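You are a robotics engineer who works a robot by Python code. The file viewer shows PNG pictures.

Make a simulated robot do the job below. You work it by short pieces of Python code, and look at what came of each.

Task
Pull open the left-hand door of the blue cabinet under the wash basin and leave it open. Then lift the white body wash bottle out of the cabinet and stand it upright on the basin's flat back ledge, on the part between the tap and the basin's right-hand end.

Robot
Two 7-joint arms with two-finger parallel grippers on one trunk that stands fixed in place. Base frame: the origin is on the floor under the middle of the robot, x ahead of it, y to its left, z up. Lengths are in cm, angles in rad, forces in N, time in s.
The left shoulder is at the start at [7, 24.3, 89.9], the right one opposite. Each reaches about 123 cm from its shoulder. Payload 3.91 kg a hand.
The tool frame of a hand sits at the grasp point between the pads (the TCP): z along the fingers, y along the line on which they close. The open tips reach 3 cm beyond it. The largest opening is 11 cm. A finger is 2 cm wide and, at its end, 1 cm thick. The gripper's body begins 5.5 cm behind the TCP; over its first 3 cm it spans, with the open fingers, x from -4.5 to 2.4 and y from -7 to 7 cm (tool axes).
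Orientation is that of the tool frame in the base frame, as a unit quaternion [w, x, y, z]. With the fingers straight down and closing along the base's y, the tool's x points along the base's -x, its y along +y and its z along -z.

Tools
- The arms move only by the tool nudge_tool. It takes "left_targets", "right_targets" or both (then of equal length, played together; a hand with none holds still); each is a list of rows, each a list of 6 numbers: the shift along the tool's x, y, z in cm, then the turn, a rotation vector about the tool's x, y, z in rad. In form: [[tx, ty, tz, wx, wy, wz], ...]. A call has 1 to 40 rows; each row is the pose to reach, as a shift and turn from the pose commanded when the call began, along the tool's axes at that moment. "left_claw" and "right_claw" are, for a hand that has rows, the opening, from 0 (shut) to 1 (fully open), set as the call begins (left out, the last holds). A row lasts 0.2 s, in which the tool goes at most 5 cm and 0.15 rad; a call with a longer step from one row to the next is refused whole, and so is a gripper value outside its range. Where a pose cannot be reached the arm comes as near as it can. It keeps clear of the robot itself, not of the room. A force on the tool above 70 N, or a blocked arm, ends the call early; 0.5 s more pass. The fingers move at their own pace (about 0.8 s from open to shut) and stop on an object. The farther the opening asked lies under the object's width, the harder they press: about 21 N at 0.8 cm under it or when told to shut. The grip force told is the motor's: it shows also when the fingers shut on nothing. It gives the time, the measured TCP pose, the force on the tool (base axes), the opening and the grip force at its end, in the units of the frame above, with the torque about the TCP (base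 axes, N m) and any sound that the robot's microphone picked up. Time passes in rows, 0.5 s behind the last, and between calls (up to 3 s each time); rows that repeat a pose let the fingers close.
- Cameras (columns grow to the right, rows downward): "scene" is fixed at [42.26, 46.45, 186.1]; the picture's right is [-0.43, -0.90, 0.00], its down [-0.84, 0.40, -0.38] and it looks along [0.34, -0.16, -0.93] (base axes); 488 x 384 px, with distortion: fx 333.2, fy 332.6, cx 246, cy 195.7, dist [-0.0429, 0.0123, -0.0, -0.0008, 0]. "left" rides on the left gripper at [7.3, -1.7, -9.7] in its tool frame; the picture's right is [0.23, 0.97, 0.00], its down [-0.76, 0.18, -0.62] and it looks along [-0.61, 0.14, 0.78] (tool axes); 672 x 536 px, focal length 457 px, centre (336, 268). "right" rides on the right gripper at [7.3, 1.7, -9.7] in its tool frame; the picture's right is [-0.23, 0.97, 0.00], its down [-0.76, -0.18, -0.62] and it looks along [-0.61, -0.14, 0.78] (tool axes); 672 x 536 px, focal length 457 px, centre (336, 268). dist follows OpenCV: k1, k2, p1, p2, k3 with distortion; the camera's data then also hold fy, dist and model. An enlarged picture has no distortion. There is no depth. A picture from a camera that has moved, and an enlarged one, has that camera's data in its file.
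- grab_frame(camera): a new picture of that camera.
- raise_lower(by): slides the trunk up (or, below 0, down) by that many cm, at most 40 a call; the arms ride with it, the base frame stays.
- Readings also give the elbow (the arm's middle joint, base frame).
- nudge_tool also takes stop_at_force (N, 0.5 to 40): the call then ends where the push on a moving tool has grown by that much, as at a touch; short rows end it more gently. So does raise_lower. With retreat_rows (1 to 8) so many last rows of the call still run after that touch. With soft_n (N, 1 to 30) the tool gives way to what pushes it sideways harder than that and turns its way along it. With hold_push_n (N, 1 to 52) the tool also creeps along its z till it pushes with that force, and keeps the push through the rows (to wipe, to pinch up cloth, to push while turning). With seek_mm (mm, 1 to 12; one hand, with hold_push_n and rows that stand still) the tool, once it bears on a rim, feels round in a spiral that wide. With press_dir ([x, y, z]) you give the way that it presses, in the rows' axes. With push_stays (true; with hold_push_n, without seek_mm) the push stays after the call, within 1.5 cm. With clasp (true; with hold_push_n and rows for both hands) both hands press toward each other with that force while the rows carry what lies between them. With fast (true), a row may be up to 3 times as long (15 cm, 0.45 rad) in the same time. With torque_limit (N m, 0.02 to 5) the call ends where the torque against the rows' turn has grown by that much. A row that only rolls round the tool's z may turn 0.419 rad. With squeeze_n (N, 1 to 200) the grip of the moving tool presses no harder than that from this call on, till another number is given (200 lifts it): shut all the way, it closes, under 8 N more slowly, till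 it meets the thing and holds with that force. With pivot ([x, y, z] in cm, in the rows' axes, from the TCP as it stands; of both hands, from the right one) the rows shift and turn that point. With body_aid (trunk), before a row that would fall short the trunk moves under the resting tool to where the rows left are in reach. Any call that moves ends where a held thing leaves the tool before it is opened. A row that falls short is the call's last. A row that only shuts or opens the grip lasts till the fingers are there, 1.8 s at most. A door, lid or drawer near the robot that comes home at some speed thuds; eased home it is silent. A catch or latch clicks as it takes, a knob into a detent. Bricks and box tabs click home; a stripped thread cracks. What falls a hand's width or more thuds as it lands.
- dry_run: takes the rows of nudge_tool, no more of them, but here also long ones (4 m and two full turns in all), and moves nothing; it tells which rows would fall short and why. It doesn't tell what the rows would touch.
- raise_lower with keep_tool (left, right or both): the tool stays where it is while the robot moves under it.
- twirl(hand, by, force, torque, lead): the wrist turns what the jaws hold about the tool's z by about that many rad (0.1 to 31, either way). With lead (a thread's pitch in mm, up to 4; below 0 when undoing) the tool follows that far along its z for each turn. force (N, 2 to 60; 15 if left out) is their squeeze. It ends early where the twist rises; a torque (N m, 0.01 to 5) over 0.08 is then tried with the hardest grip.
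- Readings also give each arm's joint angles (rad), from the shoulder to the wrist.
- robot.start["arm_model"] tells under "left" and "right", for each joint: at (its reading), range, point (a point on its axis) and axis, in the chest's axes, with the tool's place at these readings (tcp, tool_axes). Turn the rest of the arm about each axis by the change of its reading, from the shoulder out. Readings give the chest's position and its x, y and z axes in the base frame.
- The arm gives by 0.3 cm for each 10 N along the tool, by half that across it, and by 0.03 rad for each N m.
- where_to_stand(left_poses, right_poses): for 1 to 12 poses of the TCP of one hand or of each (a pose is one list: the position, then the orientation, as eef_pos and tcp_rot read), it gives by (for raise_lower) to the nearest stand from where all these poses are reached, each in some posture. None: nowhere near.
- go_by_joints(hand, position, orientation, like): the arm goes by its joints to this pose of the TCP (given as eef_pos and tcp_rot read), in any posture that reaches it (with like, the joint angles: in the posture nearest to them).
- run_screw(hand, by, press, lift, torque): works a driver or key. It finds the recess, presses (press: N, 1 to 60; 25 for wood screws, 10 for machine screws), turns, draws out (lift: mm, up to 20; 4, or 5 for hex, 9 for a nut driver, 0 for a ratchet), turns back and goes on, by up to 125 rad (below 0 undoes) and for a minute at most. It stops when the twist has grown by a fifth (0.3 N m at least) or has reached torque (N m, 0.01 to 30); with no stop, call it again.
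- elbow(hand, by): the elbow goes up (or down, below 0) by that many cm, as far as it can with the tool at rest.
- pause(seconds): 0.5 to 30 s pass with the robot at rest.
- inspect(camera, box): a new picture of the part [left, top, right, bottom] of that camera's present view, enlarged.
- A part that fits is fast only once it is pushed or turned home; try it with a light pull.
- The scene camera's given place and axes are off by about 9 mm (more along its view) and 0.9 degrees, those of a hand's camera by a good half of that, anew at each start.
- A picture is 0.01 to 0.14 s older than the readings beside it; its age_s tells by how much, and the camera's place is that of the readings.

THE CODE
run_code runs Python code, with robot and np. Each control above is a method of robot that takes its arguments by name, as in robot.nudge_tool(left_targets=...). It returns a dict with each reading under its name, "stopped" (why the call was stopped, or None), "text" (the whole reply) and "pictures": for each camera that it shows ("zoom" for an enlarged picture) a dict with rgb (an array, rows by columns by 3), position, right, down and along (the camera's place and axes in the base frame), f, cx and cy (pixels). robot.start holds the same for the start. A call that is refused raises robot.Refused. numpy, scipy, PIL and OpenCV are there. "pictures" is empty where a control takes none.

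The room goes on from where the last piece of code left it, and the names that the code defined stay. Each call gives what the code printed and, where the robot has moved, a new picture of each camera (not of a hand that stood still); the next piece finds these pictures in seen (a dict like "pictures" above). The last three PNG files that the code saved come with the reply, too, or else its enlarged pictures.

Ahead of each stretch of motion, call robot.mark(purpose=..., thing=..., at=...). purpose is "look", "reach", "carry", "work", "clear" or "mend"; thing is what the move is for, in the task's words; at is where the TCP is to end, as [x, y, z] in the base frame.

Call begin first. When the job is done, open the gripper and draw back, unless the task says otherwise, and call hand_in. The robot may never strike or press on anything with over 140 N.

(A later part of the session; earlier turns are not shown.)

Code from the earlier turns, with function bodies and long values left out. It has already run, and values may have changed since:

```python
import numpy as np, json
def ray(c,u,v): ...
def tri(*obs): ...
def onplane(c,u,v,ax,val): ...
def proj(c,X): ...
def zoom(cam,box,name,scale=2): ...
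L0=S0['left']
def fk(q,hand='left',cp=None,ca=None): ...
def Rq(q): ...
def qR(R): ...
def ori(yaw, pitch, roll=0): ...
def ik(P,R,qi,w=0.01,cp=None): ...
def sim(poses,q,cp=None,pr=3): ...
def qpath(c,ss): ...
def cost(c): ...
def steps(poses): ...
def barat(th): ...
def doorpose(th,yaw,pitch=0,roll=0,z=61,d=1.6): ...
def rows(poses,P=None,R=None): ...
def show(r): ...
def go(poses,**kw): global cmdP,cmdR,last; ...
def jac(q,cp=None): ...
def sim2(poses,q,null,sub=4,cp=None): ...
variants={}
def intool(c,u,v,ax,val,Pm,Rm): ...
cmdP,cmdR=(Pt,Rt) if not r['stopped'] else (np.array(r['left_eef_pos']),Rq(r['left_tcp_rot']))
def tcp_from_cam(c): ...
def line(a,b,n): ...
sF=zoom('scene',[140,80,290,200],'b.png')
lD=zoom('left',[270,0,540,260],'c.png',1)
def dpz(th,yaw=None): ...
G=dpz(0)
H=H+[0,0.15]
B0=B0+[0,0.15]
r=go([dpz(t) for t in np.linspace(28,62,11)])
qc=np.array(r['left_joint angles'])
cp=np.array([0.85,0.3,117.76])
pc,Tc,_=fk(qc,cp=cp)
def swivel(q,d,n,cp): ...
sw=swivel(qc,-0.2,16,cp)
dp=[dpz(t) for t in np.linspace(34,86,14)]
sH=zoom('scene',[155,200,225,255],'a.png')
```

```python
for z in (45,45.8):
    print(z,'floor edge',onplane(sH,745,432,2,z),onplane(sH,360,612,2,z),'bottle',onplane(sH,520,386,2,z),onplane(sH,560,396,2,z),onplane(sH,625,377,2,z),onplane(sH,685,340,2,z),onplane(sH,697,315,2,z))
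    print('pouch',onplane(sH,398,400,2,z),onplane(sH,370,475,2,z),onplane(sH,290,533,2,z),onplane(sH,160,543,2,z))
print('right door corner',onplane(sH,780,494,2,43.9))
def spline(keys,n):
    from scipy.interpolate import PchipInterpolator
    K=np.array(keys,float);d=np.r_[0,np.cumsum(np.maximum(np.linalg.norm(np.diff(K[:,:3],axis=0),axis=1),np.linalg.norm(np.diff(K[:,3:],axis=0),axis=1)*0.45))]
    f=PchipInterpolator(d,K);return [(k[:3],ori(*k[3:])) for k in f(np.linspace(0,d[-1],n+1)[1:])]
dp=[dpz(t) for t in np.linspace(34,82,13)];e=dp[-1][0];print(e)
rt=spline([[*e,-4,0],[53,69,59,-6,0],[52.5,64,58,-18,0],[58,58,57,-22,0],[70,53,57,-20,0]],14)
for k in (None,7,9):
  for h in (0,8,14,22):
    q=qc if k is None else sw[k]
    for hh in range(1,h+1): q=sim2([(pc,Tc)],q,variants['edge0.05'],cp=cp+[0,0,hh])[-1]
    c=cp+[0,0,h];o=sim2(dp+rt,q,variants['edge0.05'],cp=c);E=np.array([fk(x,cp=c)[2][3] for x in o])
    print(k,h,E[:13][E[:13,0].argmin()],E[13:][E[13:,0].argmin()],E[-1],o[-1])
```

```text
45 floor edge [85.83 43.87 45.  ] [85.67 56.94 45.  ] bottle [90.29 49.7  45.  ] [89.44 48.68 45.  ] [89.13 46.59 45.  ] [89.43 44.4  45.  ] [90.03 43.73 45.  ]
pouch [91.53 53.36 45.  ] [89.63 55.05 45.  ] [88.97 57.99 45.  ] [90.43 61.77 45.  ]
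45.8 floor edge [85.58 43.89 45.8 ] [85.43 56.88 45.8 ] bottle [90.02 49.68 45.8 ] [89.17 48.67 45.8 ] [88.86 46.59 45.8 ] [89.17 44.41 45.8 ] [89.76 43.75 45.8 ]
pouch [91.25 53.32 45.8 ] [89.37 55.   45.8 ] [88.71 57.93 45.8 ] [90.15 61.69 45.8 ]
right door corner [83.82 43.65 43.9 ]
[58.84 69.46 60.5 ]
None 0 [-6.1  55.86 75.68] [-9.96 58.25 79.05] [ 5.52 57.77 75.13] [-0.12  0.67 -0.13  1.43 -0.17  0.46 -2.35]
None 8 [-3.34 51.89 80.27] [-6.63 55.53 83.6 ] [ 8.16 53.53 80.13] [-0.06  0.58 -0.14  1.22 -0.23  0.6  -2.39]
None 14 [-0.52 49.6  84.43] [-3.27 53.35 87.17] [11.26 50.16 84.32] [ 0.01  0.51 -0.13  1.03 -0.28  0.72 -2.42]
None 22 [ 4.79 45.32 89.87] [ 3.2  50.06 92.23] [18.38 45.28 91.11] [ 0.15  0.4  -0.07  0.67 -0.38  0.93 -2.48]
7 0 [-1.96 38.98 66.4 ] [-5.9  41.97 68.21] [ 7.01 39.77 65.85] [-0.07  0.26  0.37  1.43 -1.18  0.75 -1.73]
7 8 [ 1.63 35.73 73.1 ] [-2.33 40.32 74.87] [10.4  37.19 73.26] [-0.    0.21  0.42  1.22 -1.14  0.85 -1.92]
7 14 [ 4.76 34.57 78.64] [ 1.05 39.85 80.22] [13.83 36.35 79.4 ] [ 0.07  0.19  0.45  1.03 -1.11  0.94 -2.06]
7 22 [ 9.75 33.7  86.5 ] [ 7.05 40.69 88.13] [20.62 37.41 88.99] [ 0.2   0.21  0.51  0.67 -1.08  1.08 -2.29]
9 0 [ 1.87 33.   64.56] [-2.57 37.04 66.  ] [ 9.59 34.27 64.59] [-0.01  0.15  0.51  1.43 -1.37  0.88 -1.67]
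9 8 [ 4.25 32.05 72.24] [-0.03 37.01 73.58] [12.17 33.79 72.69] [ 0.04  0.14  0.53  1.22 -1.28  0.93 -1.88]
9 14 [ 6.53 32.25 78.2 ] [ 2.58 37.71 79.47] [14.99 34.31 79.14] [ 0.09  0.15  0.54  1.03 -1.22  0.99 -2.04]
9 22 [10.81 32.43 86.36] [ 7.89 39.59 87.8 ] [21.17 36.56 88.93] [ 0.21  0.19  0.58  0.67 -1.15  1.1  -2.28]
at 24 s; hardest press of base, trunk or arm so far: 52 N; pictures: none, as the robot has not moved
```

```python
print([dpz(t)[0] for t in (29,31,33)],cmdP)
robot.mark(purpose='mend',thing='left elbow, off the wall behind it',at=dpz(28)[0].round(1).tolist())
r=go([dpz(30),dpz(28)])
if not r['stopped']:
    r=robot.elbow(hand='left',by=-5);show(r);last=r
```

```text
[array([69.23, 50.33, 60.5 ]), array([68.54, 50.83, 60.5 ]), array([67.87, 51.36, 60.5 ])] [67.84 51.26 60.88]
stopped None
left_eef_pos [69.77, 50.05, 60.8]
left_tcp_rot [0.009, 0.706, -0.011, 0.708]
left_ft_force [-0.3, -0.4, 9.1]
left_torque [0.2, -0.03, 0.03]
left_gripper_width 0.91
left_grip_force 20.7
left_joint angles [-0.199, 0.424, 0.084, 1.656, -0.169, 0.119, -2.548]
left_elbow [1.04, 46.94, 68.82]
chest position [0.96, 0.28, 117.76]
right_eef_pos [80.24, 5.75, 136.56]
> left joints allow a turn about the tool's z of: [1.396, -6.283]
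> the left forearm leant on something, up to 47 N
> trunk travel left (down, up): [-62.4, 31.6]
> hardest press of base, trunk or arm so far: 52 N
> stops so far: 3
stopped None
left_eef_pos [69.55, 50.01, 60.84]
left_tcp_rot [0.008, 0.707, -0.011, 0.707]
left_ft_force [-0.6, -2.6, 5.4]
left_torque [0.2, -0.03, -0.05]
left_gripper_width 0.91
left_grip_force 21.0
left_joint angles [-0.131, 0.131, 0.372, 1.658, -1.408, 0.384, -1.566]
left_elbow [3.3, 32.75, 64.49]
chest position [0.79, 0.06, 117.79]
right_eef_pos [79.98, 5.89, 136.49]
> trunk travel left (down, up): [-62.4, 31.6]
> hardest press of base, trunk or arm so far: 52 N
> stops so far: 3
at 27 s; hardest press of base, trunk or arm so far: 52 N; pictures: scene, left
```

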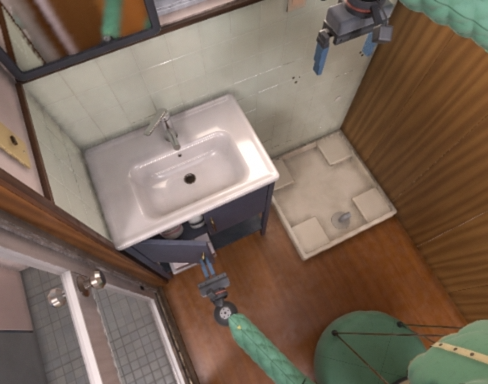

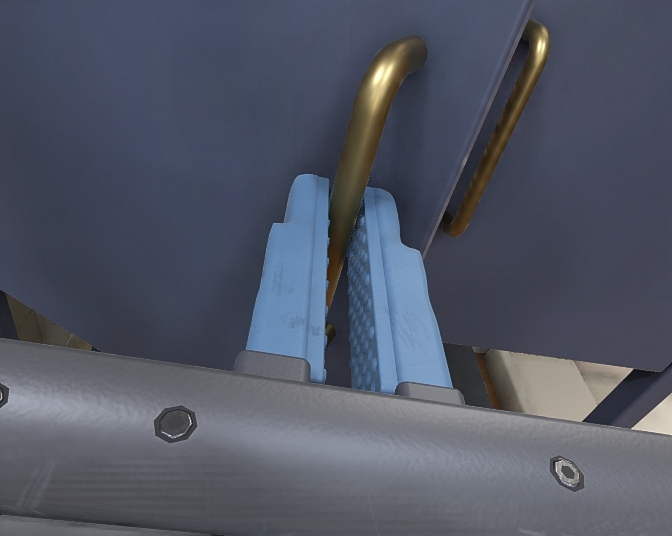

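```python
qc=np.array(r['left_joint angles']);pc,Tc,_=fk(qc,cp=cp)
dp=[dpz(t) for t in np.linspace(31,82,16)]
rt2=spline([[*e,-4,0],[53,69,59,-6,-5],[52.5,64,56,-18,-10],[58,58,55,-22,-8],[70,53,55,-20,0]],14)
sw=swivel(qc,-0.2,3,cp)
for k in (None,0,1):
  for h in (0,8,12,16):
    q=qc if k is None else sw[k]
    for hh in range(1,h+1): q=sim2([(pc,Tc)],q,variants['edge0.05'],cp=cp+[0,0,hh])[-1]
    c=cp+[0,0,h];out=[]
    for rr in (rt,rt2):
        o=sim2(dp+rr,q,variants['edge0.05'],cp=c);E=np.array([fk(x,cp=c)[2][3] for x in o]);out.append(E[16:][E[16:,0].argmin()])
    print(k,h,fk(q,cp=c)[2][3],E[:16][E[:16,0].argmin()],out)
m=zoom('scene',[0,0,170,90],'b.png')
m2=zoom('scene',[300,250,488,384],'c.png')
def mproj(X,xm=121.5): return proj(m,[2*xm-X[0],X[1],X[2]])
for y in (30,35,40,45,50,74): print(y,mproj([-8.5,y,10]),mproj([-8.5,y,50]))
print('wrist',mproj([50.6,50.5,60.8]),'elbow',mproj(r['left_elbow']),'old elbow',mproj([3.57,55.72,45.91]))
```

```text
None 0 [ 3.47 32.81 64.4 ] [-1.15 37.3  65.82] [array([-5.17, 40.73, 67.6 ]), array([-2.36, 38.22, 66.26])]
None 8 [ 6.86 27.8  71.73] [ 2.29 34.46 72.78] [array([-1.75, 39.39, 74.48]), array([ 1.02, 37.18, 73.5 ])]
None 12 [ 8.77 26.46 75.69] [ 4.26 33.7  76.5 ] [array([ 0.36, 39.12, 78.09]), array([ 3.03, 37.18, 77.3 ])]
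None 16 [10.81 25.84 79.78] [ 6.4  33.47 80.39] [array([ 2.78, 39.24, 81.87]), array([ 5.29, 37.64, 81.29])]
0 0 [ 5.3  28.55 63.81] [ 0.72 34.33 64.92] [array([-3.55, 38.32, 66.52]), array([-0.57, 36.11, 65.45])]
0 8 [ 8.15 25.47 71.65] [ 3.65 32.54 72.35] [array([-0.55, 37.69, 73.83]), array([ 2.33, 35.72, 73.03])]
0 12 [ 9.74 24.87 75.7 ] [ 5.22 32.41 76.25] [array([ 1.2 , 37.95, 77.67]), array([ 3.96, 36.17, 77.01])]
0 16 [11.5  24.8  79.81] [ 7.06 32.63 80.25] [array([ 3.35, 38.47, 81.61]), array([ 5.92, 36.98, 81.12])]
1 0 [ 7.73 24.2  63.63] [ 2.9  31.44 64.24] [array([-1.69, 35.98, 65.6 ]), array([ 1.43, 34.07, 64.79])]
1 8 [ 9.12 23.94 71.67] [ 4.44 31.53 72.16] [array([ 0.14, 36.79, 73.51]), array([ 3.09, 34.95, 72.81])]
1 12 [10.37 23.93 75.73] [ 5.75 31.75 76.14] [array([ 1.67, 37.35, 77.47]), array([ 4.46, 35.66, 76.87])]
1 16 [11.94 24.19 79.85] [ 7.45 32.16 80.19] [array([ 3.68, 38.04, 81.48]), array([ 6.28, 36.62, 81.02])]
30 [810.37 222.76] [701.   -82.72]
35 [773.12 235.32] [656.36 -69.06]
40 [735.62 247.97] [611.35 -55.28]
45 [697.86 260.71] [565.98 -41.39]
50 [659.83 273.54] [520.23 -27.39]
74 [473.58 336.38] [295.27  41.46]
wrist [639.36 269.55] elbow [ 658.93 -145.05] old elbow [515.31  96.84]
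at 27 s; hardest press of base, trunk or arm so far: 52 N; pictures: b.png, c.png
```

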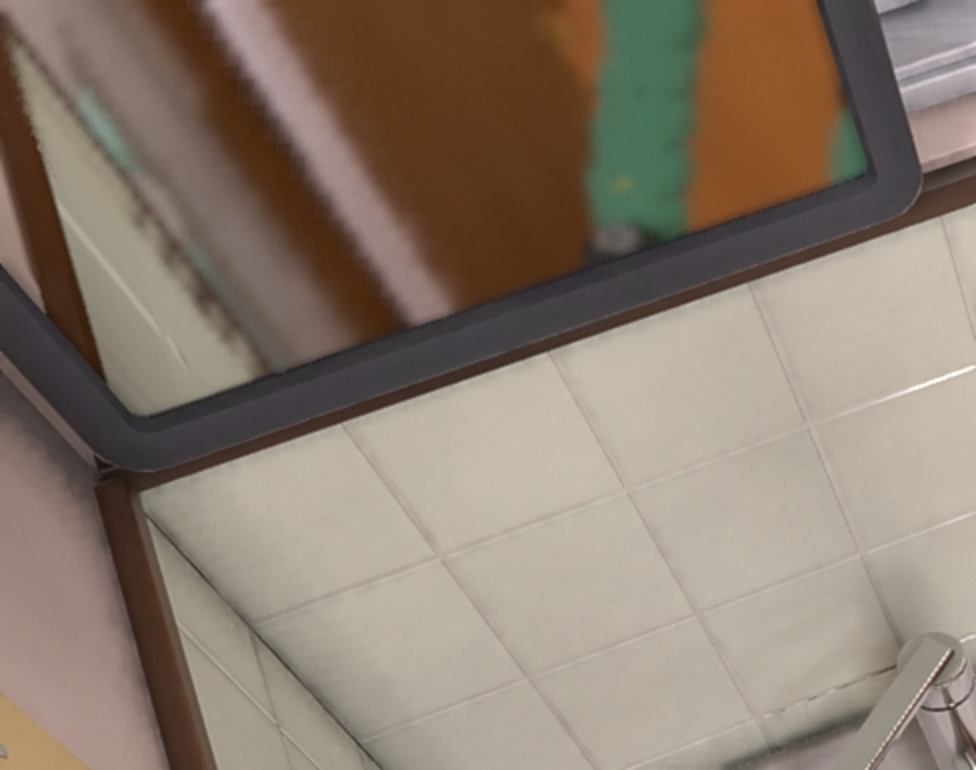

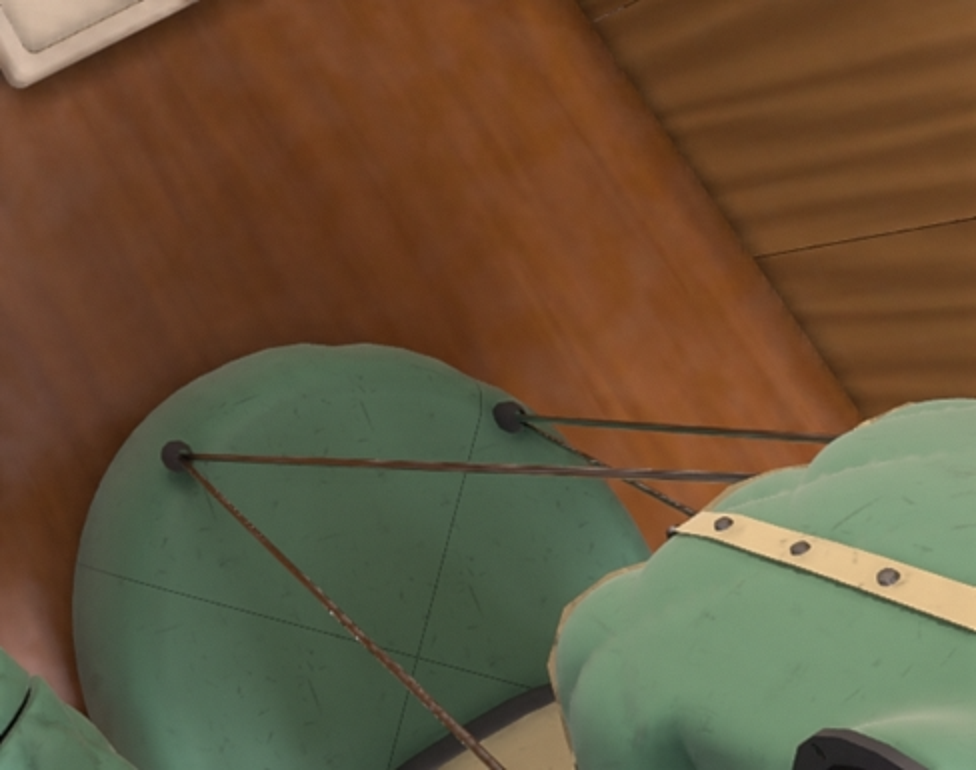

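```python
r=robot.raise_lower(by=8,keep_tool='left');show(r);last=r
cp=np.array(r['chest position']);qc=np.array(r['left_joint angles'])
def dpz(th,yaw=None): return doorpose(th,-th/20 if yaw is None else yaw,z=60.6,d=1.45)
dp=[dpz(t) for t in np.linspace(30,65,12)]
E=np.array([fk(x,cp=cp)[2][3] for x in sim2(dp,qc,variants['edge0.05'],cp=cp)]);print(E[E[:,0].argmin()],E[-1])
if not r['stopped'] and E[:,0].min()>1.0:
    robot.mark(purpose='work',thing='left-hand door of the blue cabinet',at=dpz(82)[0].round(1).tolist())
    r=go(dp)
    sI=zoom('scene',[105,205,225,320],'a.png')
```

```text
stopped None
left_eef_pos [69.63, 49.95, 60.9]
left_tcp_rot [0.009, 0.705, -0.012, 0.709]
left_ft_force [-1.5, -1.6, 3.8]
left_torque [0.15, -0.25, -0.1]
left_gripper_width 0.9
left_grip_force 20.8
left_joint angles [-0.059, 0.024, 0.485, 1.471, -1.258, 0.541, -1.873]
left_elbow [7.14, 27.39, 71.67]
chest position [0.99, 0.13, 125.89]
right_eef_pos [79.94, 5.96, 144.67]
> trunk travel left (down, up): [-70.4, 23.6]
> hardest press of base, trunk or arm so far: 52 N
> stops so far: 3
[ 2.42 34.29 72.91] [ 2.42 34.29 72.91]
stopped None
left_eef_pos [59.94, 62.39, 60.61]
left_tcp_rot [0.018, 0.703, -0.023, 0.711]
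left_ft_force [-4.9, -1.5, 6.6]
left_torque [0.25, -0.27, -0.11]
left_gripper_width 0.91
left_grip_force 21.0
left_joint angles [-0.155, 0.145, 0.609, 1.445, -1.133, 0.709, -1.862]
left_elbow [2.01, 34.27, 72.58]
chest position [0.87, 0.3, 125.8]
right_eef_pos [79.89, 5.99, 144.71]
> left joints allow a turn about the tool's z of: [1.222, -6.283]
> trunk travel left (down, up): [-70.4, 23.6]
> hardest press of base, trunk or arm so far: 52 N
> stops so far: 3
at 32 s; hardest press of base, trunk or arm so far: 52 N; pictures: scene, right, left, a.png
```

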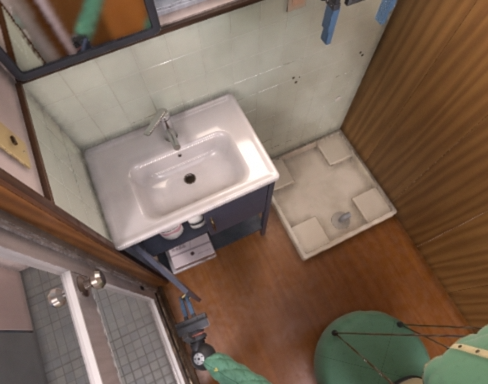

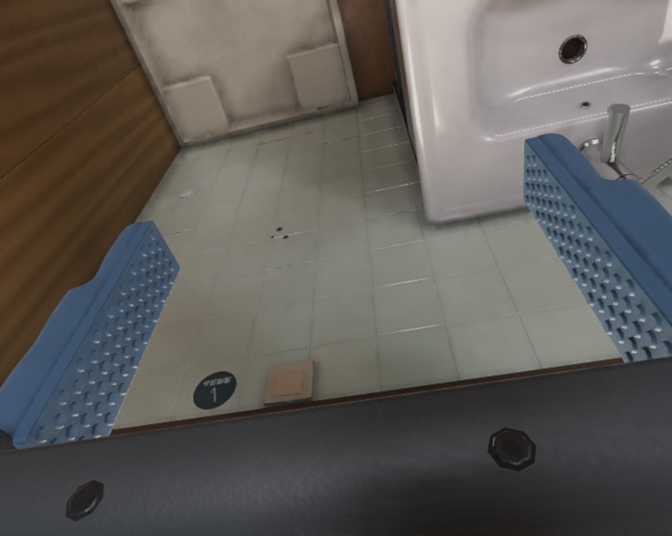

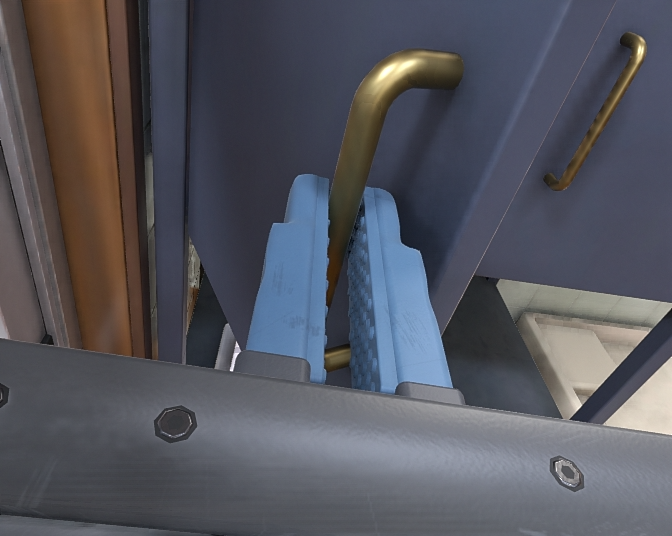

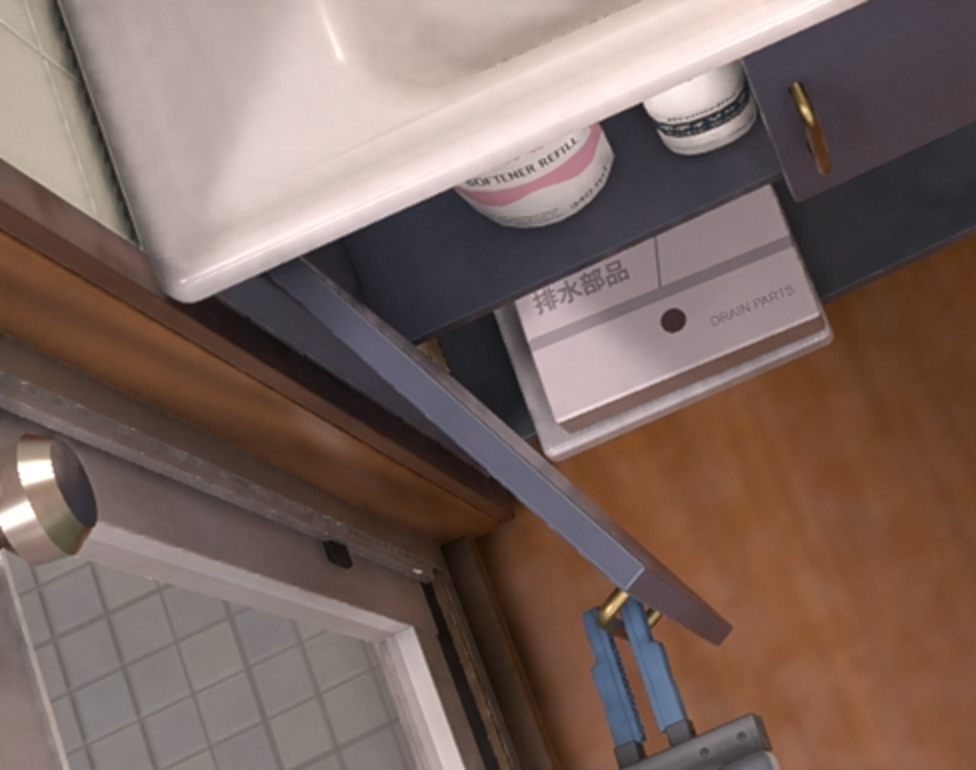

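```python
L6=seen['left']
for uv in [(900/1.5,248/1.5),(900/1.5,365/1.5),(900/1.5,395/1.5)]:
    print([onplane(L0,*uv,1,y) for y in (73.5,74.5,79)])
dp=[]
for i,t in enumerate(np.linspace(68,82,6)):
    H=H+[-0.04,0];B0=B0+[-0.04,0];p,R=dpz(t,-3.3);dp.append((p+[0,0,0.02*i],R))
r=go(dp)
sI=zoom('scene',[105,215,235,384],'a.png')
```

```text
[array([ 18.35,  73.5 , 102.21]), array([ 18.8 ,  74.5 , 100.82]), array([20.86, 79.  , 94.58])]
[array([ 20.39,  73.5 , 104.81]), array([ 21.02,  74.5 , 103.64]), array([23.83, 79.  , 98.36])]
[array([ 20.89,  73.5 , 105.45]), array([ 21.55,  74.5 , 104.32]), array([24.55, 79.  , 99.28])]
stopped None
left_eef_pos [58.77, 69.48, 60.69]
left_tcp_rot [0.018, 0.704, -0.024, 0.709]
left_ft_force [2.2, 0.4, 0.6]
left_torque [0.27, -0.09, -0.05]
left_gripper_width 0.91
left_grip_force 21.4
left_joint angles [-0.136, 0.223, 0.663, 1.354, -1.1, 0.782, -1.859]
left_elbow [3.02, 38.75, 73.9]
chest position [0.9, 0.29, 125.82]
right_eef_pos [79.93, 6.0, 144.69]
> left joints allow a turn about the tool's z of: [1.222, -6.109]
> trunk travel left (down, up): [-70.4, 23.6]
> hardest press of base, trunk or arm so far: 52 N
> stops so far: 3
at 33 s; hardest press of base, trunk or arm so far: 52 N; pictures: scene, left, a.png
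```

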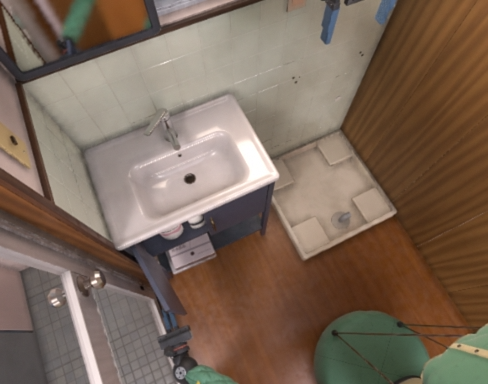

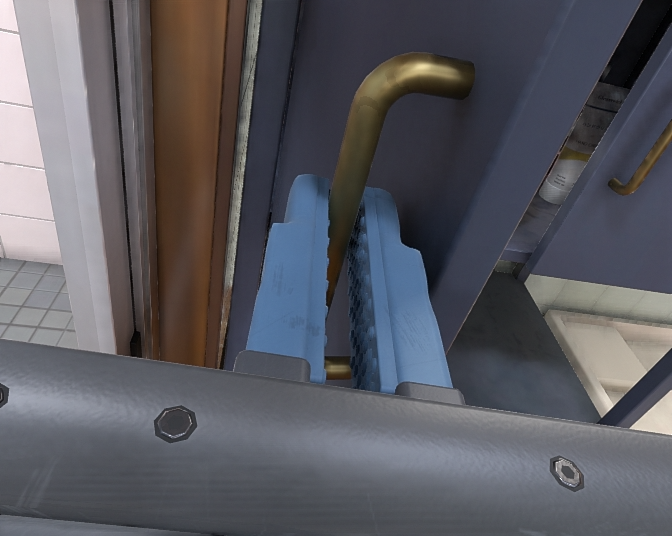

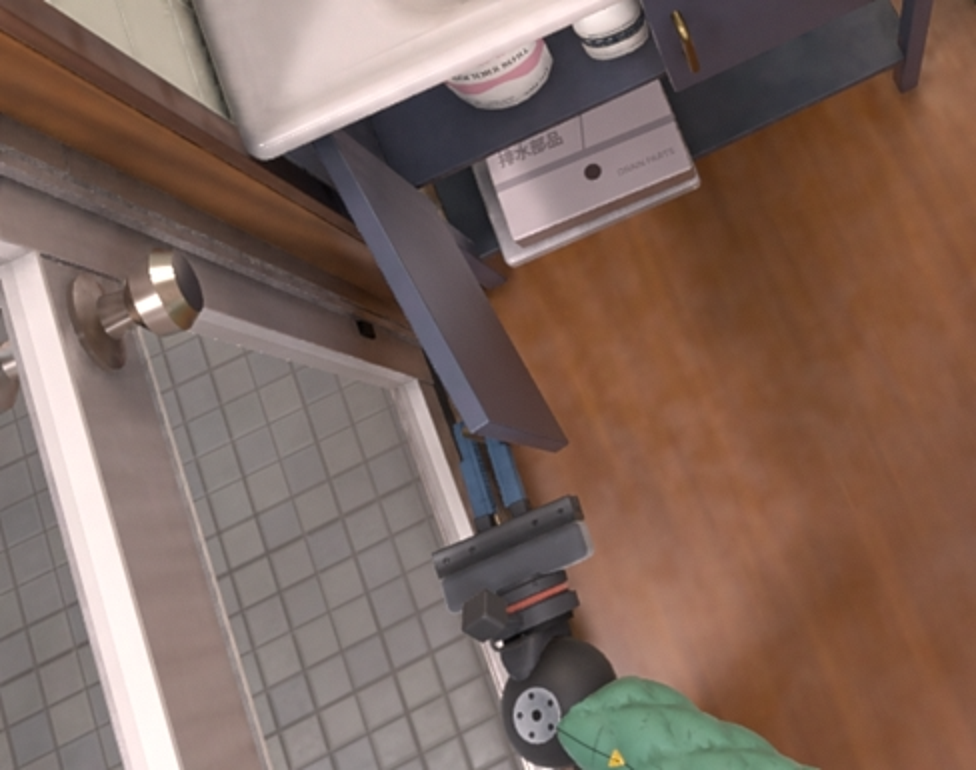

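```python
L7=seen['left']
qc=np.array(r['left_joint angles']);cp=np.array(r['chest position'])
print('door edge',onplane(sI,568,443,2,43.9),onplane(sI,555,451,2,43.9),onplane(sI,488,424,2,76),onplane(sI,470,433,2,76))
def segd(P,a,b):
    a=np.array(a,float);b=np.array(b,float);t=np.clip(((P-a)@(b-a))/((b-a)@(b-a)),0,1);return np.linalg.norm(P-(a+t[:,None]*(b-a)),axis=1).min()
def gpts(w):
    P=[]
    for s in (-1,1):
        for x in (-1,1):
            P+=[[x,s*(w/2+1),z] for z in np.linspace(0,3,5)]+[[x,s*(w/2+1.5),z] for z in np.linspace(-5.5,0,8)]+[[x,s*w/2,3]]
        for x in (-4.5,2.4):
            P+=[[x,s*y,-5.5] for y in np.linspace(0,7,8)]+[[x,s*7,z] for z in np.linspace(-12,-5.5,8)]
        P+=[[0,s*6,z] for z in np.linspace(-24,-12,8)]
    return np.array(P)
def doorclear(poses,w): return np.array([segd((p+gpts(w)@R.T)[:,:2],[58.2,65.8],[84.5,69.4])-1.1 for p,R in poses])
back=[(cmdP,cmdR)]*2+line((cmdP,cmdR),(np.array([53.4,69.9,59.7]),ori(-3.5,-3)),4)
rnd=spline([[53.4,69.9,59.7,-3.5,-3],[51.8,66,57.3,-8,-9],[52,59.5,55.3,-16,-13],[57,54,55,-20,-13],[68,51.5,56.5,-15,-5]],14)
print(doorclear(rnd,9))
o=sim2(back+rnd,qc,variants['edge0.05'],cp=cp)
print(np.array([np.r_[fk(x,cp=cp)[2][3],fk(x,cp=cp)[2][5]] for x in o]))
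print(robot.dry_run(left_targets=rows(back+rnd))['text'])
```

```text
door edge [58.02 65.37 43.9 ] [57.9  66.68 43.9 ] [58.06 65.7  76.  ] [58.05 67.04 76.  ]
[2.82 4.31 2.47 1.17 1.   2.31 3.35 4.12 3.54 3.51 3.51 3.43 3.31 3.29]
[[ 3.21 38.79 73.78 39.64 70.54 60.7 ]
 [ 3.21 38.79 73.78 39.64 70.54 60.7 ]
 [ 2.58 38.35 73.71 38.34 70.67 60.2 ]
 [ 1.97 37.93 73.65 37.05 70.8  59.7 ]
 [ 1.37 37.52 73.61 35.76 70.93 59.21]
 [ 0.79 37.14 73.58 34.47 71.06 58.71]
 [ 1.1  35.82 73.24 33.6  70.01 56.49]
 [ 1.36 34.9  73.02 33.2  68.88 54.67]
 [ 1.7  34.3  72.87 33.41 67.68 53.24]
 [ 1.95 33.82 72.76 33.75 66.4  51.95]
 [ 1.96 33.32 72.67 34.11 65.07 51.14]
 [ 1.84 32.74 72.59 34.66 63.72 50.93]
 [ 2.46 32.31 72.47 36.18 62.32 50.82]
 [ 3.58 32.01 72.34 38.15 61.06 50.75]
 [ 4.81 31.78 72.24 40.   60.16 50.74]
 [ 5.91 31.59 72.18 41.76 59.38 51.01]
 [ 6.92 31.43 72.15 43.6  58.61 51.61]
 [ 7.91 31.31 72.14 45.53 57.85 52.49]
 [ 8.94 31.24 72.15 47.56 57.11 53.58]
 [10.08 31.24 72.2  49.72 56.4  54.85]]
every row is in reach
at 33 s; hardest press of base, trunk or arm so far: 52 N; pictures: scene
```

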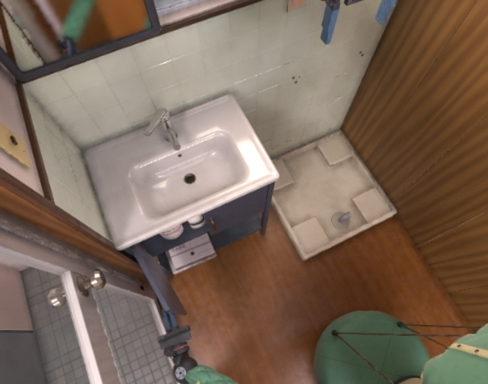

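```python
rnd=spline([[53.4,69.9,59.7,-3.5,-3],[51.6,66,57.3,-8,-9],[51.4,59.5,55.3,-16,-13],[57,54,55,-20,-13],[68,51.5,56.5,-15,-5]],14)
robot.mark(purpose='clear',thing='handle of the left-hand cabinet door',at=[53.4,69.9,59.7])
r=go([back[0]]+back,left_claw=0.17)
if not r['stopped']:
    robot.mark(purpose='reach',thing='white body wash bottle',at=[90,47,53])
    r=go(rnd,left_claw=0.8)
```

```text
stopped None
left_eef_pos [53.43, 69.89, 59.7]
left_tcp_rot [0.023, 0.688, -0.021, 0.725]
left_ft_force [0.7, 0.1, 0.7]
left_torque [0.0, -0.01, 0.0]
left_gripper_width 1.89
left_grip_force 0.1
left_joint angles [-0.183, 0.194, 0.724, 1.354, -1.028, 0.869, -1.915]
left_elbow [-0.24, 36.87, 73.41]
chest position [0.96, 0.4, 125.74]
right_eef_pos [79.9, 6.0, 144.72]
> left joints allow a turn about the tool's z of: [1.222, -6.109]
> trunk travel left (down, up): [-70.4, 23.6]
> hardest press of base, trunk or arm so far: 52 N
> stops so far: 3
stopped None
left_eef_pos [68.11, 51.52, 56.45]
left_tcp_rot [0.098, 0.668, -0.089, 0.732]
left_ft_force [-0.3, -0.5, 0.2]
left_torque [0.03, 0.01, -0.01]
left_gripper_width 8.8
left_grip_force 0.0
left_joint angles [-0.012, 0.091, 0.536, 1.267, -1.127, 0.897, -2.004]
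left_elbow [9.67, 31.0, 71.71]
chest position [1.01, 0.24, 125.65]
right_eef_pos [80.14, 6.11, 144.71]
> left joints allow a turn about the tool's z of: [1.047, -6.109]
> trunk travel left (down, up): [-70.4, 23.6]
> hardest press of base, trunk or arm so far: 52 N
> stops so far: 3
at 39 s; hardest press of base, trunk or arm so far: 52 N; pictures: scene, left
```

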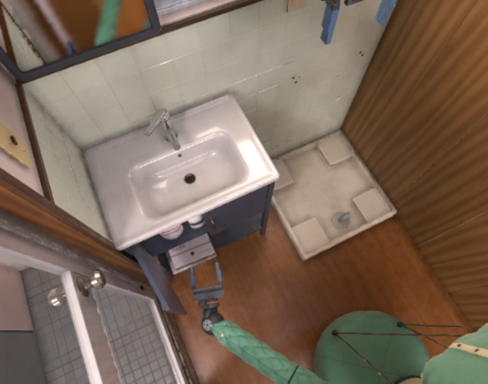

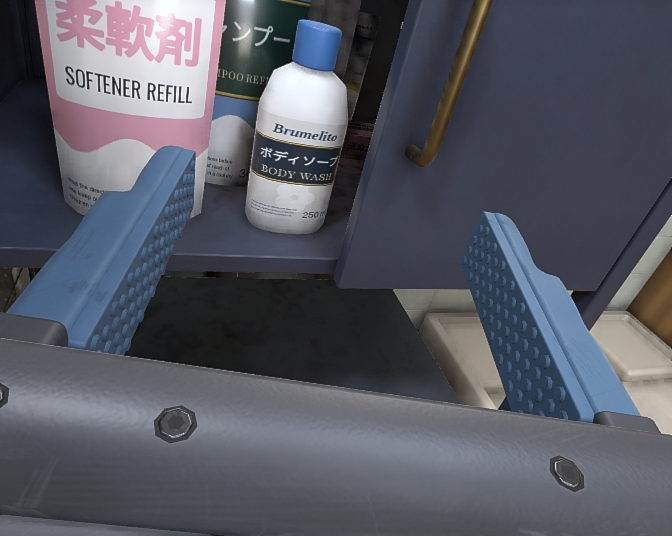

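```python
L8=seen['left']
print(tcp_from_cam(L8)[0])
lE=zoom('left',[140,0,440,300],'a.png',2)
sJ=zoom('scene',[155,200,225,255],'b.png')
```

```text
[68.15 51.57 56.71]
at 39 s; hardest press of base, trunk or arm so far: 52 N; pictures: a.png, b.png
```

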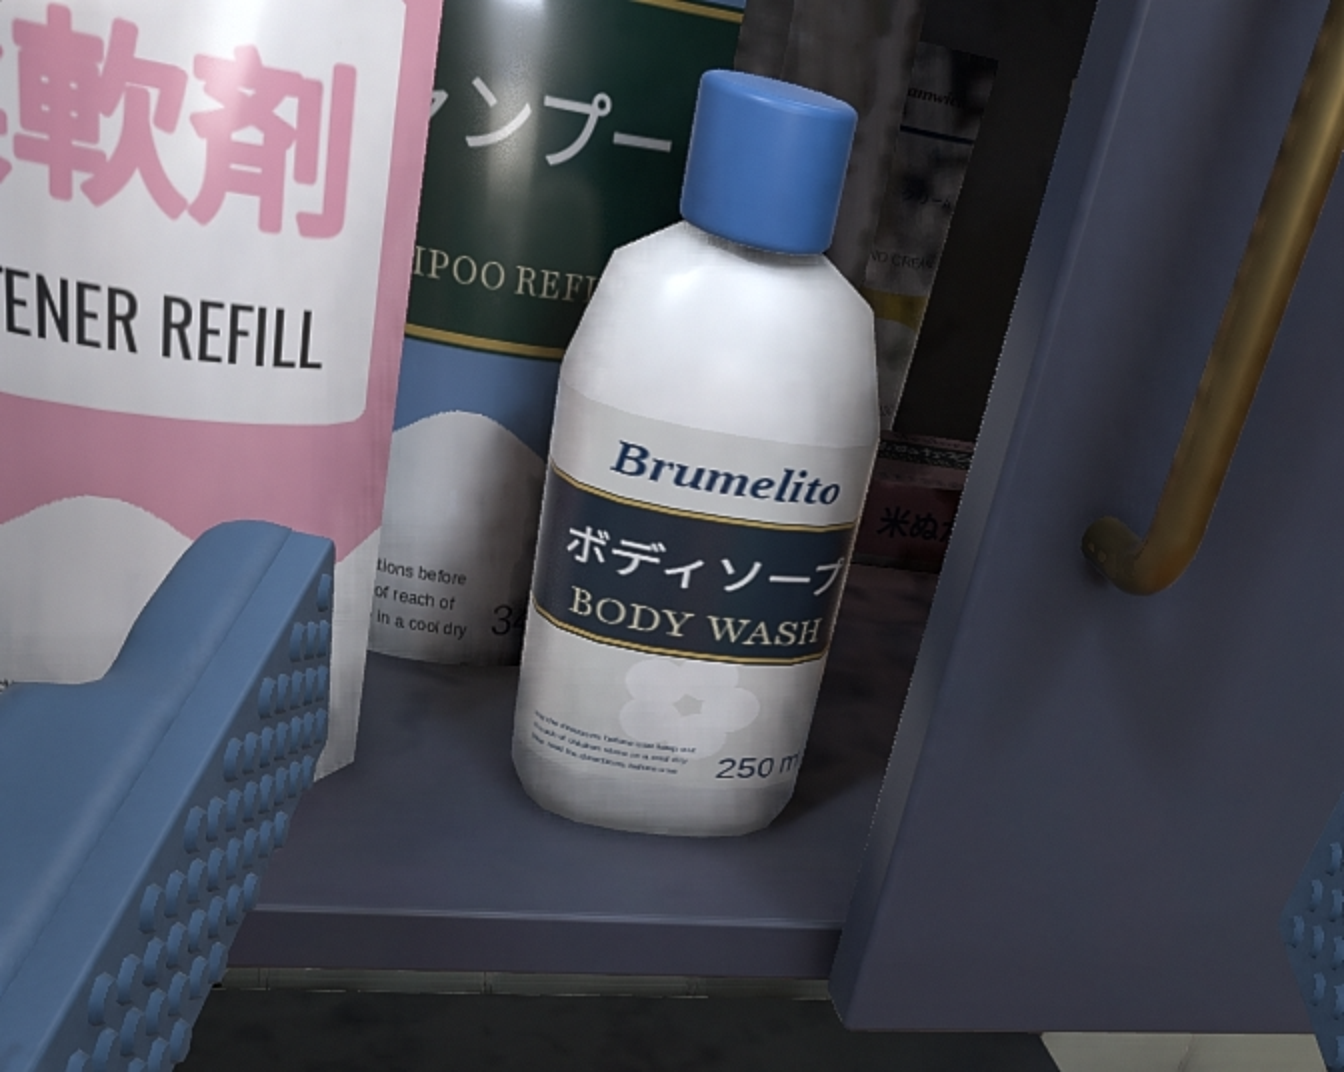

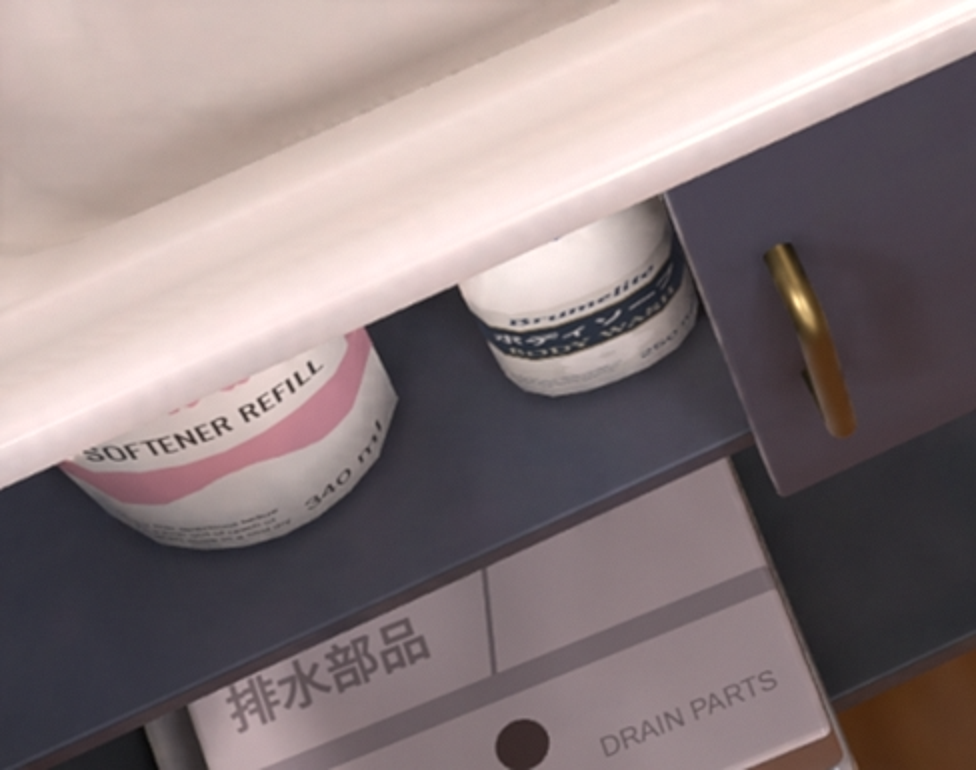

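```python
print('B',tri((lE,626,460),(sJ,519,322)),'o',tri((lE,828,494),(sJ,646,272)),'250',tri((lE,745,768),(sJ,657,349)))
print('door corner',tri((lE,848,1028),(sJ,780,494)),'pouch corner',tri((lE,354,762),(sJ,398,400)),'L',tri((lE,320,367),(sJ,324,368)))
print('handle base',tri((lE,1105,541),(lD,318,470)))
print('floor edge',[onplane(lE,*uv,0,85.7) for uv in [(260,908),(838,924),(830,975)]])
zf=45.6
print('base',[onplane(lE,*uv,2,zf) for uv in [(516,775),(540,808),(600,826),(680,835),(750,832),(780,815),(793,790)]])
print('door',onplane(lE,848,1028,0,83.9),onplane(lE,830,985,0,85.5),onplane(lE,1098,0,0,85.5),onplane(lE,1140,0,0,83.9))
for nm,uv in dict(l0=(514,760),l1=(533,600),l2=(560,375),l3=(615,250),r0=(795,780),r1=(850,530),r2=(878,440),r3=(873,310),capl=(700,82),capr=(856,118),capl0=(681,210),capr0=(831,243)).items(): print(nm,onplane(lE,*uv,0,90.9))
print('pouch edge',[onplane(lE,*uv,0,91.3) for uv in [(354,762),(382,520),(443,0)]])
print('shampoo',[onplane(lE,*uv,2,zf) for uv in [(370,650),(440,662),(515,665)]], onplane(lE,742,20,0,101))
print('pouch base',[onplane(sJ,*uv,2,zf) for uv in [(398,400),(385,445),(368,478),(335,508),(290,533),(225,548),(160,543)]], 'SOFTENER E',tri((lE,75,310),(sJ,195,424)))
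```

```text
B (array([89.36, 48.72, 53.16]), [0.07, 0.07]) o (array([89.16, 44.65, 53.11]), [0.1, 0.1]) 250 (array([88.82, 45.23, 47.02]), [0.11, 0.11])
door corner (array([83.79, 43.56, 43.81]), [0.11, 0.11]) pouch corner (array([91.48, 53.2 , 45.06]), [0.16, 0.16]) L (array([90.32, 54.41, 53.78]), [0.14, 0.14])
handle base (array([83.75, 41.23, 54.64]), [0.05, 0.05])
floor edge [array([85.7 , 55.01, 44.97]), array([85.7 , 43.42, 45.07]), array([85.7 , 43.28, 43.73])]
base [array([90.35, 49.72, 45.6 ]), array([88.96, 49.38, 45.6 ]), array([88.35, 48.19, 45.6 ]), array([88.15, 46.47, 45.6 ]), array([88.45, 44.81, 45.6 ]), array([89.29, 43.89, 45.6 ]), array([90.5 , 43.24, 45.6 ])]
door [83.9  43.39 43.67] [85.5  43.31 43.61] [85.5  43.4  62.52] [83.9  43.49 62.68]
l0 [90.9  49.7  45.67]
l1 [90.9  49.76 49.46]
l2 [90.9  49.83 54.13]
l3 [90.9  49.13 56.56]
r0 [90.9  43.1  45.65]
r1 [90.9  43.23 51.81]
r2 [90.9  43.09 53.8 ]
r3 [90.9  43.86 56.33]
capl [90.9  48.06 59.62]
capr [90.9  45.04 59.61]
capl0 [90.9  48.02 57.46]
capr0 [90.9  45.01 57.4 ]
pouch edge [array([91.3 , 53.05, 45.14]), array([91.3 , 52.88, 50.66]), array([91.3 , 52.57, 59.94])]
shampoo [array([96.07, 52.48, 45.6 ]), array([95.74, 50.87, 45.6 ]), array([95.95, 49.03, 45.6 ])] [101.    44.89  60.03]
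pouch base [array([91.32, 53.33, 45.6 ]), array([90.14, 54.23, 45.6 ]), array([89.37, 55.11, 45.6 ]), array([88.91, 56.39, 45.6 ]), array([88.77, 57.94, 45.6 ]), array([89.2 , 59.94, 45.6 ]), array([90.22, 61.71, 45.6 ])] SOFTENER E (array([90.25, 58.45, 54.15]), [0.13, 0.13])
at 39 s; hardest press of base, trunk or arm so far: 52 N; pictures: none, as the robot has not moved
```

```python
CAP=np.array([91.0,46.5,58.3]);Rg=ori(-28,0)
Pn=CAP-8*Rg[:,2]
ap=spline([[*cmdP,-15,-5],[*(CAP-14*Rg[:,2]+[0,-1.2,-0.2]),-26,-1],[*Pn,-28,0]],8)
print(doorclear(ap,8.8),[round(segd((p+gpts(5)@R.T)[:,:2],[83.85,43.45],[83.85,20]),1) for p,R in ap])
print(robot.dry_run(left_targets=rows(ap+[(CAP,Rg)]))['text'])
robot.mark(purpose='reach',thing='white body wash bottle',at=(CAP-1.2*Rg[:,2]).round(1).tolist())
r=go(ap,left_claw=0.45)
```

```text
[ 2.73  1.34 -0.14 -0.88 -0.96 -0.77 -1.06 -1.09] [np.float64(12.6), np.float64(10.9), np.float64(9.2), np.float64(7.6), np.float64(6.0), np.float64(4.6), np.float64(3.2), np.float64(2.6)]
every row is in reach
stopped None
left_eef_pos [83.95, 50.23, 58.31]
left_tcp_rot [0.172, 0.685, -0.173, 0.687]
left_ft_force [0.1, -0.1, 0.0]
left_torque [0.03, 0.04, -0.01]
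left_gripper_width 4.97
left_grip_force 0.1
left_joint angles [0.274, 0.243, 0.353, 0.946, -1.227, 0.969, -1.932]
left_elbow [24.31, 38.45, 76.48]
chest position [1.28, 0.24, 125.67]
right_eef_pos [80.15, 6.1, 144.7]
> left joints allow a turn about the tool's z of: [1.047, -5.76]
> trunk travel left (down, up): [-70.4, 23.6]
> hardest press of base, trunk or arm so far: 52 N
> stops so far: 3
at 41 s; hardest press of base, trunk or arm so far: 52 N; pictures: scene, left
```

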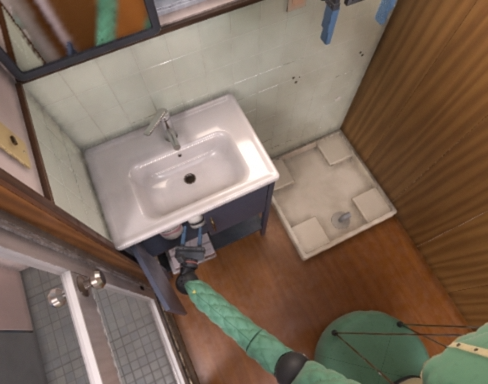

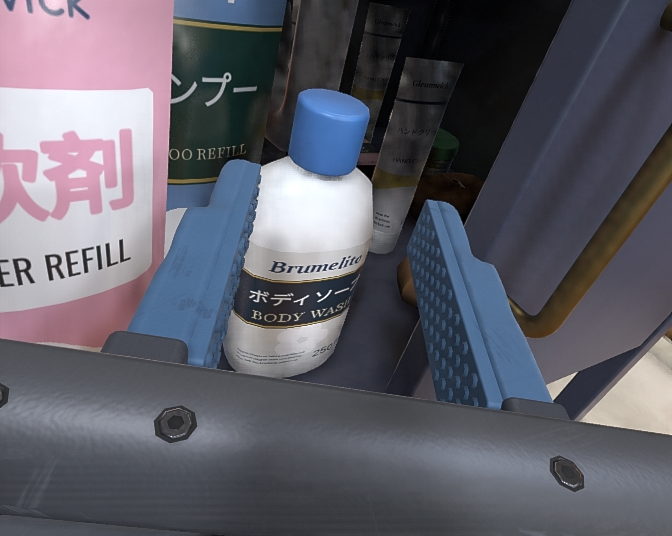

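```python
L9=seen['left'];Pc,Rc=tcp_from_cam(L9);print(Pc)
X,er=tri((lE,779,94),(L9,334,103));print('cap top',X,er,'in tool',Rc.T@(X-Pc))
print('B',tri((lE,626,460),(L9,276,266)))
for z in (59.5,59.8):
    X=onplane(L9,334,103,2,z);print(X,Rc.T@(X-Pc))
print('tips',intool(L9,260,165,2,3,Pc,Rc),intool(L9,427,199,2,3,Pc,Rc))
for uv in [(573,0),(468,222)]:
    X=onplane(L9,*uv,0,85.5);print('door inner',X,Rc.T@(X-Pc))
X=onplane(L9,170,80,0,91.3);print('pouch',X,Rc.T@(X-Pc))
sK=zoom('scene',[105,215,235,384],'a.png')
lF=zoom('left',[230,60,450,240],'b.png',1)
```

```text
[83.89 50.46 58.57]
cap top [92.17 46.24 59.56] [0.04, 0.04] in tool [ 0.96 -0.17  9.29]
B (array([90.19, 48.53, 52.85]), [0.08, 0.08])
[92.26 46.21 59.5 ] [ 0.89 -0.18  9.38]
[91.48 46.7  59.8 ] [ 1.2  -0.25  8.47]
tips [ 0.7  -2.41  3.  ] [0.72 2.88 3.  ]
door inner [85.5  43.73 65.24] [6.66 5.18 4.61]
door inner [85.5  43.62 57.9 ] [-0.68  5.28  4.63]
pouch [91.3  52.97 60.35] [ 1.76 -5.7   5.36]
at 41 s; hardest press of base, trunk or arm so far: 52 N; pictures: a.png, b.png
```

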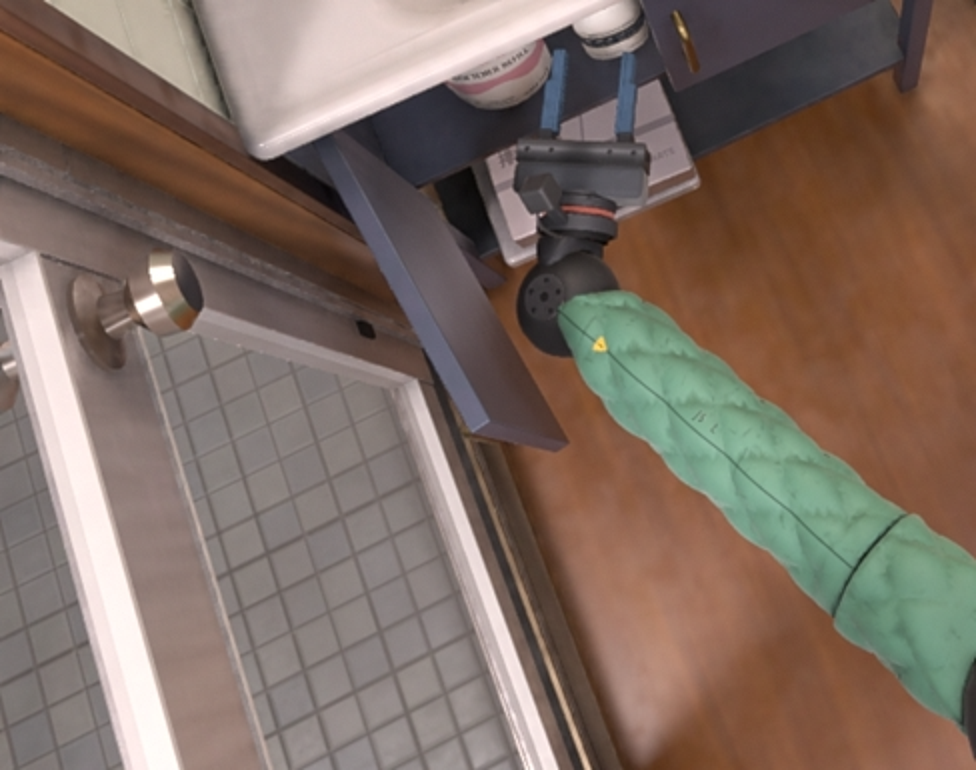

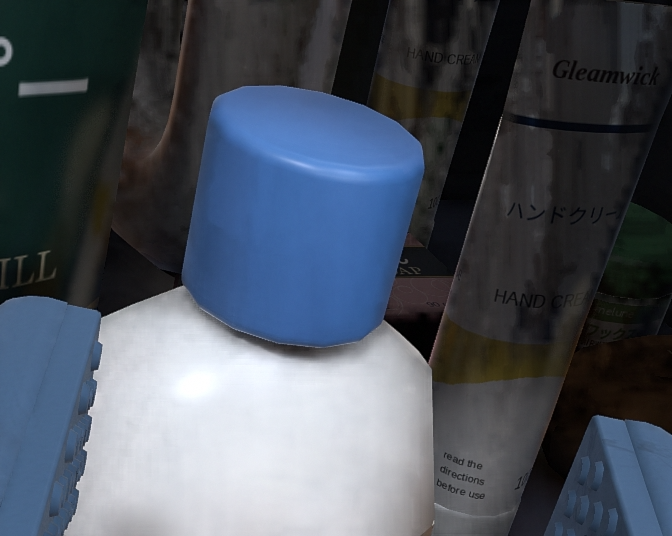

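```python
Pg=cmdP+cmdR@np.array([0.1,-0.38,7.6])
ins=[(cmdP+cmdR@np.array([0.1*min(1,s/3),-0.38*min(1,s/3),s]),cmdR) for s in (1.5,3,4.5,5.8,6.9,7.6)]
r=go(ins,stop_at_force=5)
```

```text
stopped None
left_eef_pos [90.82, 46.93, 58.38]
left_tcp_rot [0.171, 0.684, -0.173, 0.687]
left_ft_force [0.6, 0.3, -0.2]
left_torque [-0.04, -0.02, 0.01]
left_gripper_width 4.97
left_grip_force 0.0
left_joint angles [0.415, 0.225, 0.319, 0.766, -1.227, 0.946, -2.011]
left_elbow [31.18, 37.45, 79.16]
chest position [1.33, 0.21, 125.67]
right_eef_pos [80.14, 6.07, 144.72]
> left joints allow a turn about the tool's z of: [0.873, -5.236]
> trunk travel left (down, up): [-70.4, 23.6]
> hardest press of base, trunk or arm so far: 52 N
> stops so far: 3
at 44 s; hardest press of base, trunk or arm so far: 52 N; pictures: scene, left
```

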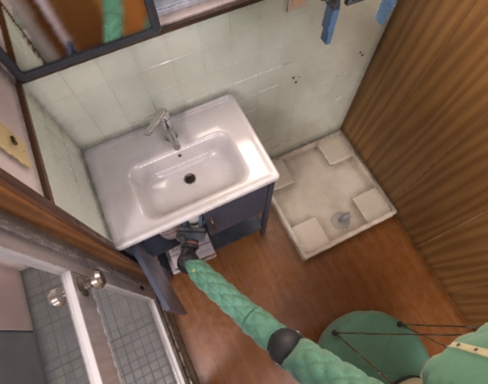

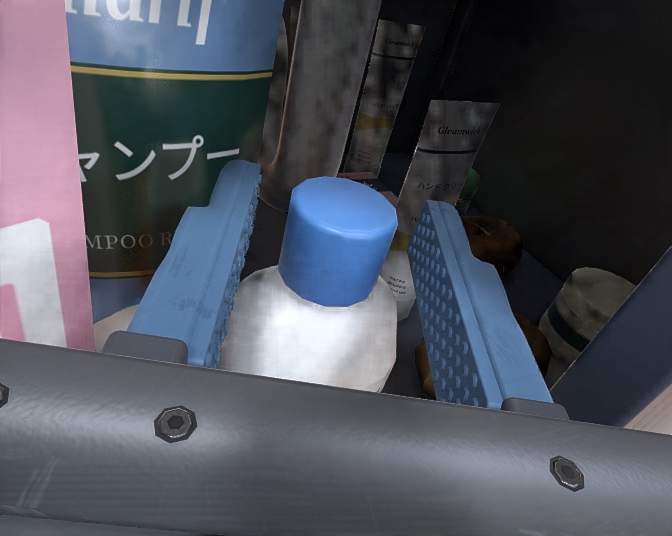

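```python
L10=seen['left'];Pc,Rc=tcp_from_cam(L10);print(Pc)
X,er=tri((lF,318,125),(L10,344,205));print('cap top',X,er,'in tool',Rc.T@(X-Pc))
for x in (0.8,1.0,1.3): 
    a=intool(L10,292,195,0,x,Pc,Rc);b=intool(L10,398,218,0,x,Pc,Rc);print(x,(a+b)/2,np.linalg.norm(a-b))
qc=np.array(r['left_joint angles']);cp=np.array([1.0,0.25,125.7])
for z in (79.5,80.5): print([onplane(sF,*uv,2,z) for uv in [(400,372),(500,330),(350,195),(560,120),(440,255),(206,358)]])
```

```text
[91.   47.06 58.46]
cap top [91.34 46.86 59.88] [0.05, 0.05] in tool [1.42 0.02 0.4 ]
0.8 [0.8  0.18 1.39] 3.0513214553824817
1.0 [1.   0.13 1.05] 2.9556520477558696
1.3 [1.3  0.04 0.53] 2.8121479363159523
[array([109.52,  32.81,  79.5 ]), array([109.62,  26.38,  79.5 ]), array([122.34,  30.72,  79.5 ]), array([121.92,  16.94,  79.5 ]), array([116. ,  27.5,  79.5]), array([115.31,  42.69,  79.5 ])]
[array([108.89,  32.93,  80.5 ]), array([108.99,  26.57,  80.5 ]), array([121.59,  30.87,  80.5 ]), array([121.17,  17.22,  80.5 ]), array([115.31,  27.68,  80.5 ]), array([114.63,  42.73,  80.5 ])]
at 44 s; hardest press of base, trunk or arm so far: 52 N; pictures: none, as the robot has not moved
```

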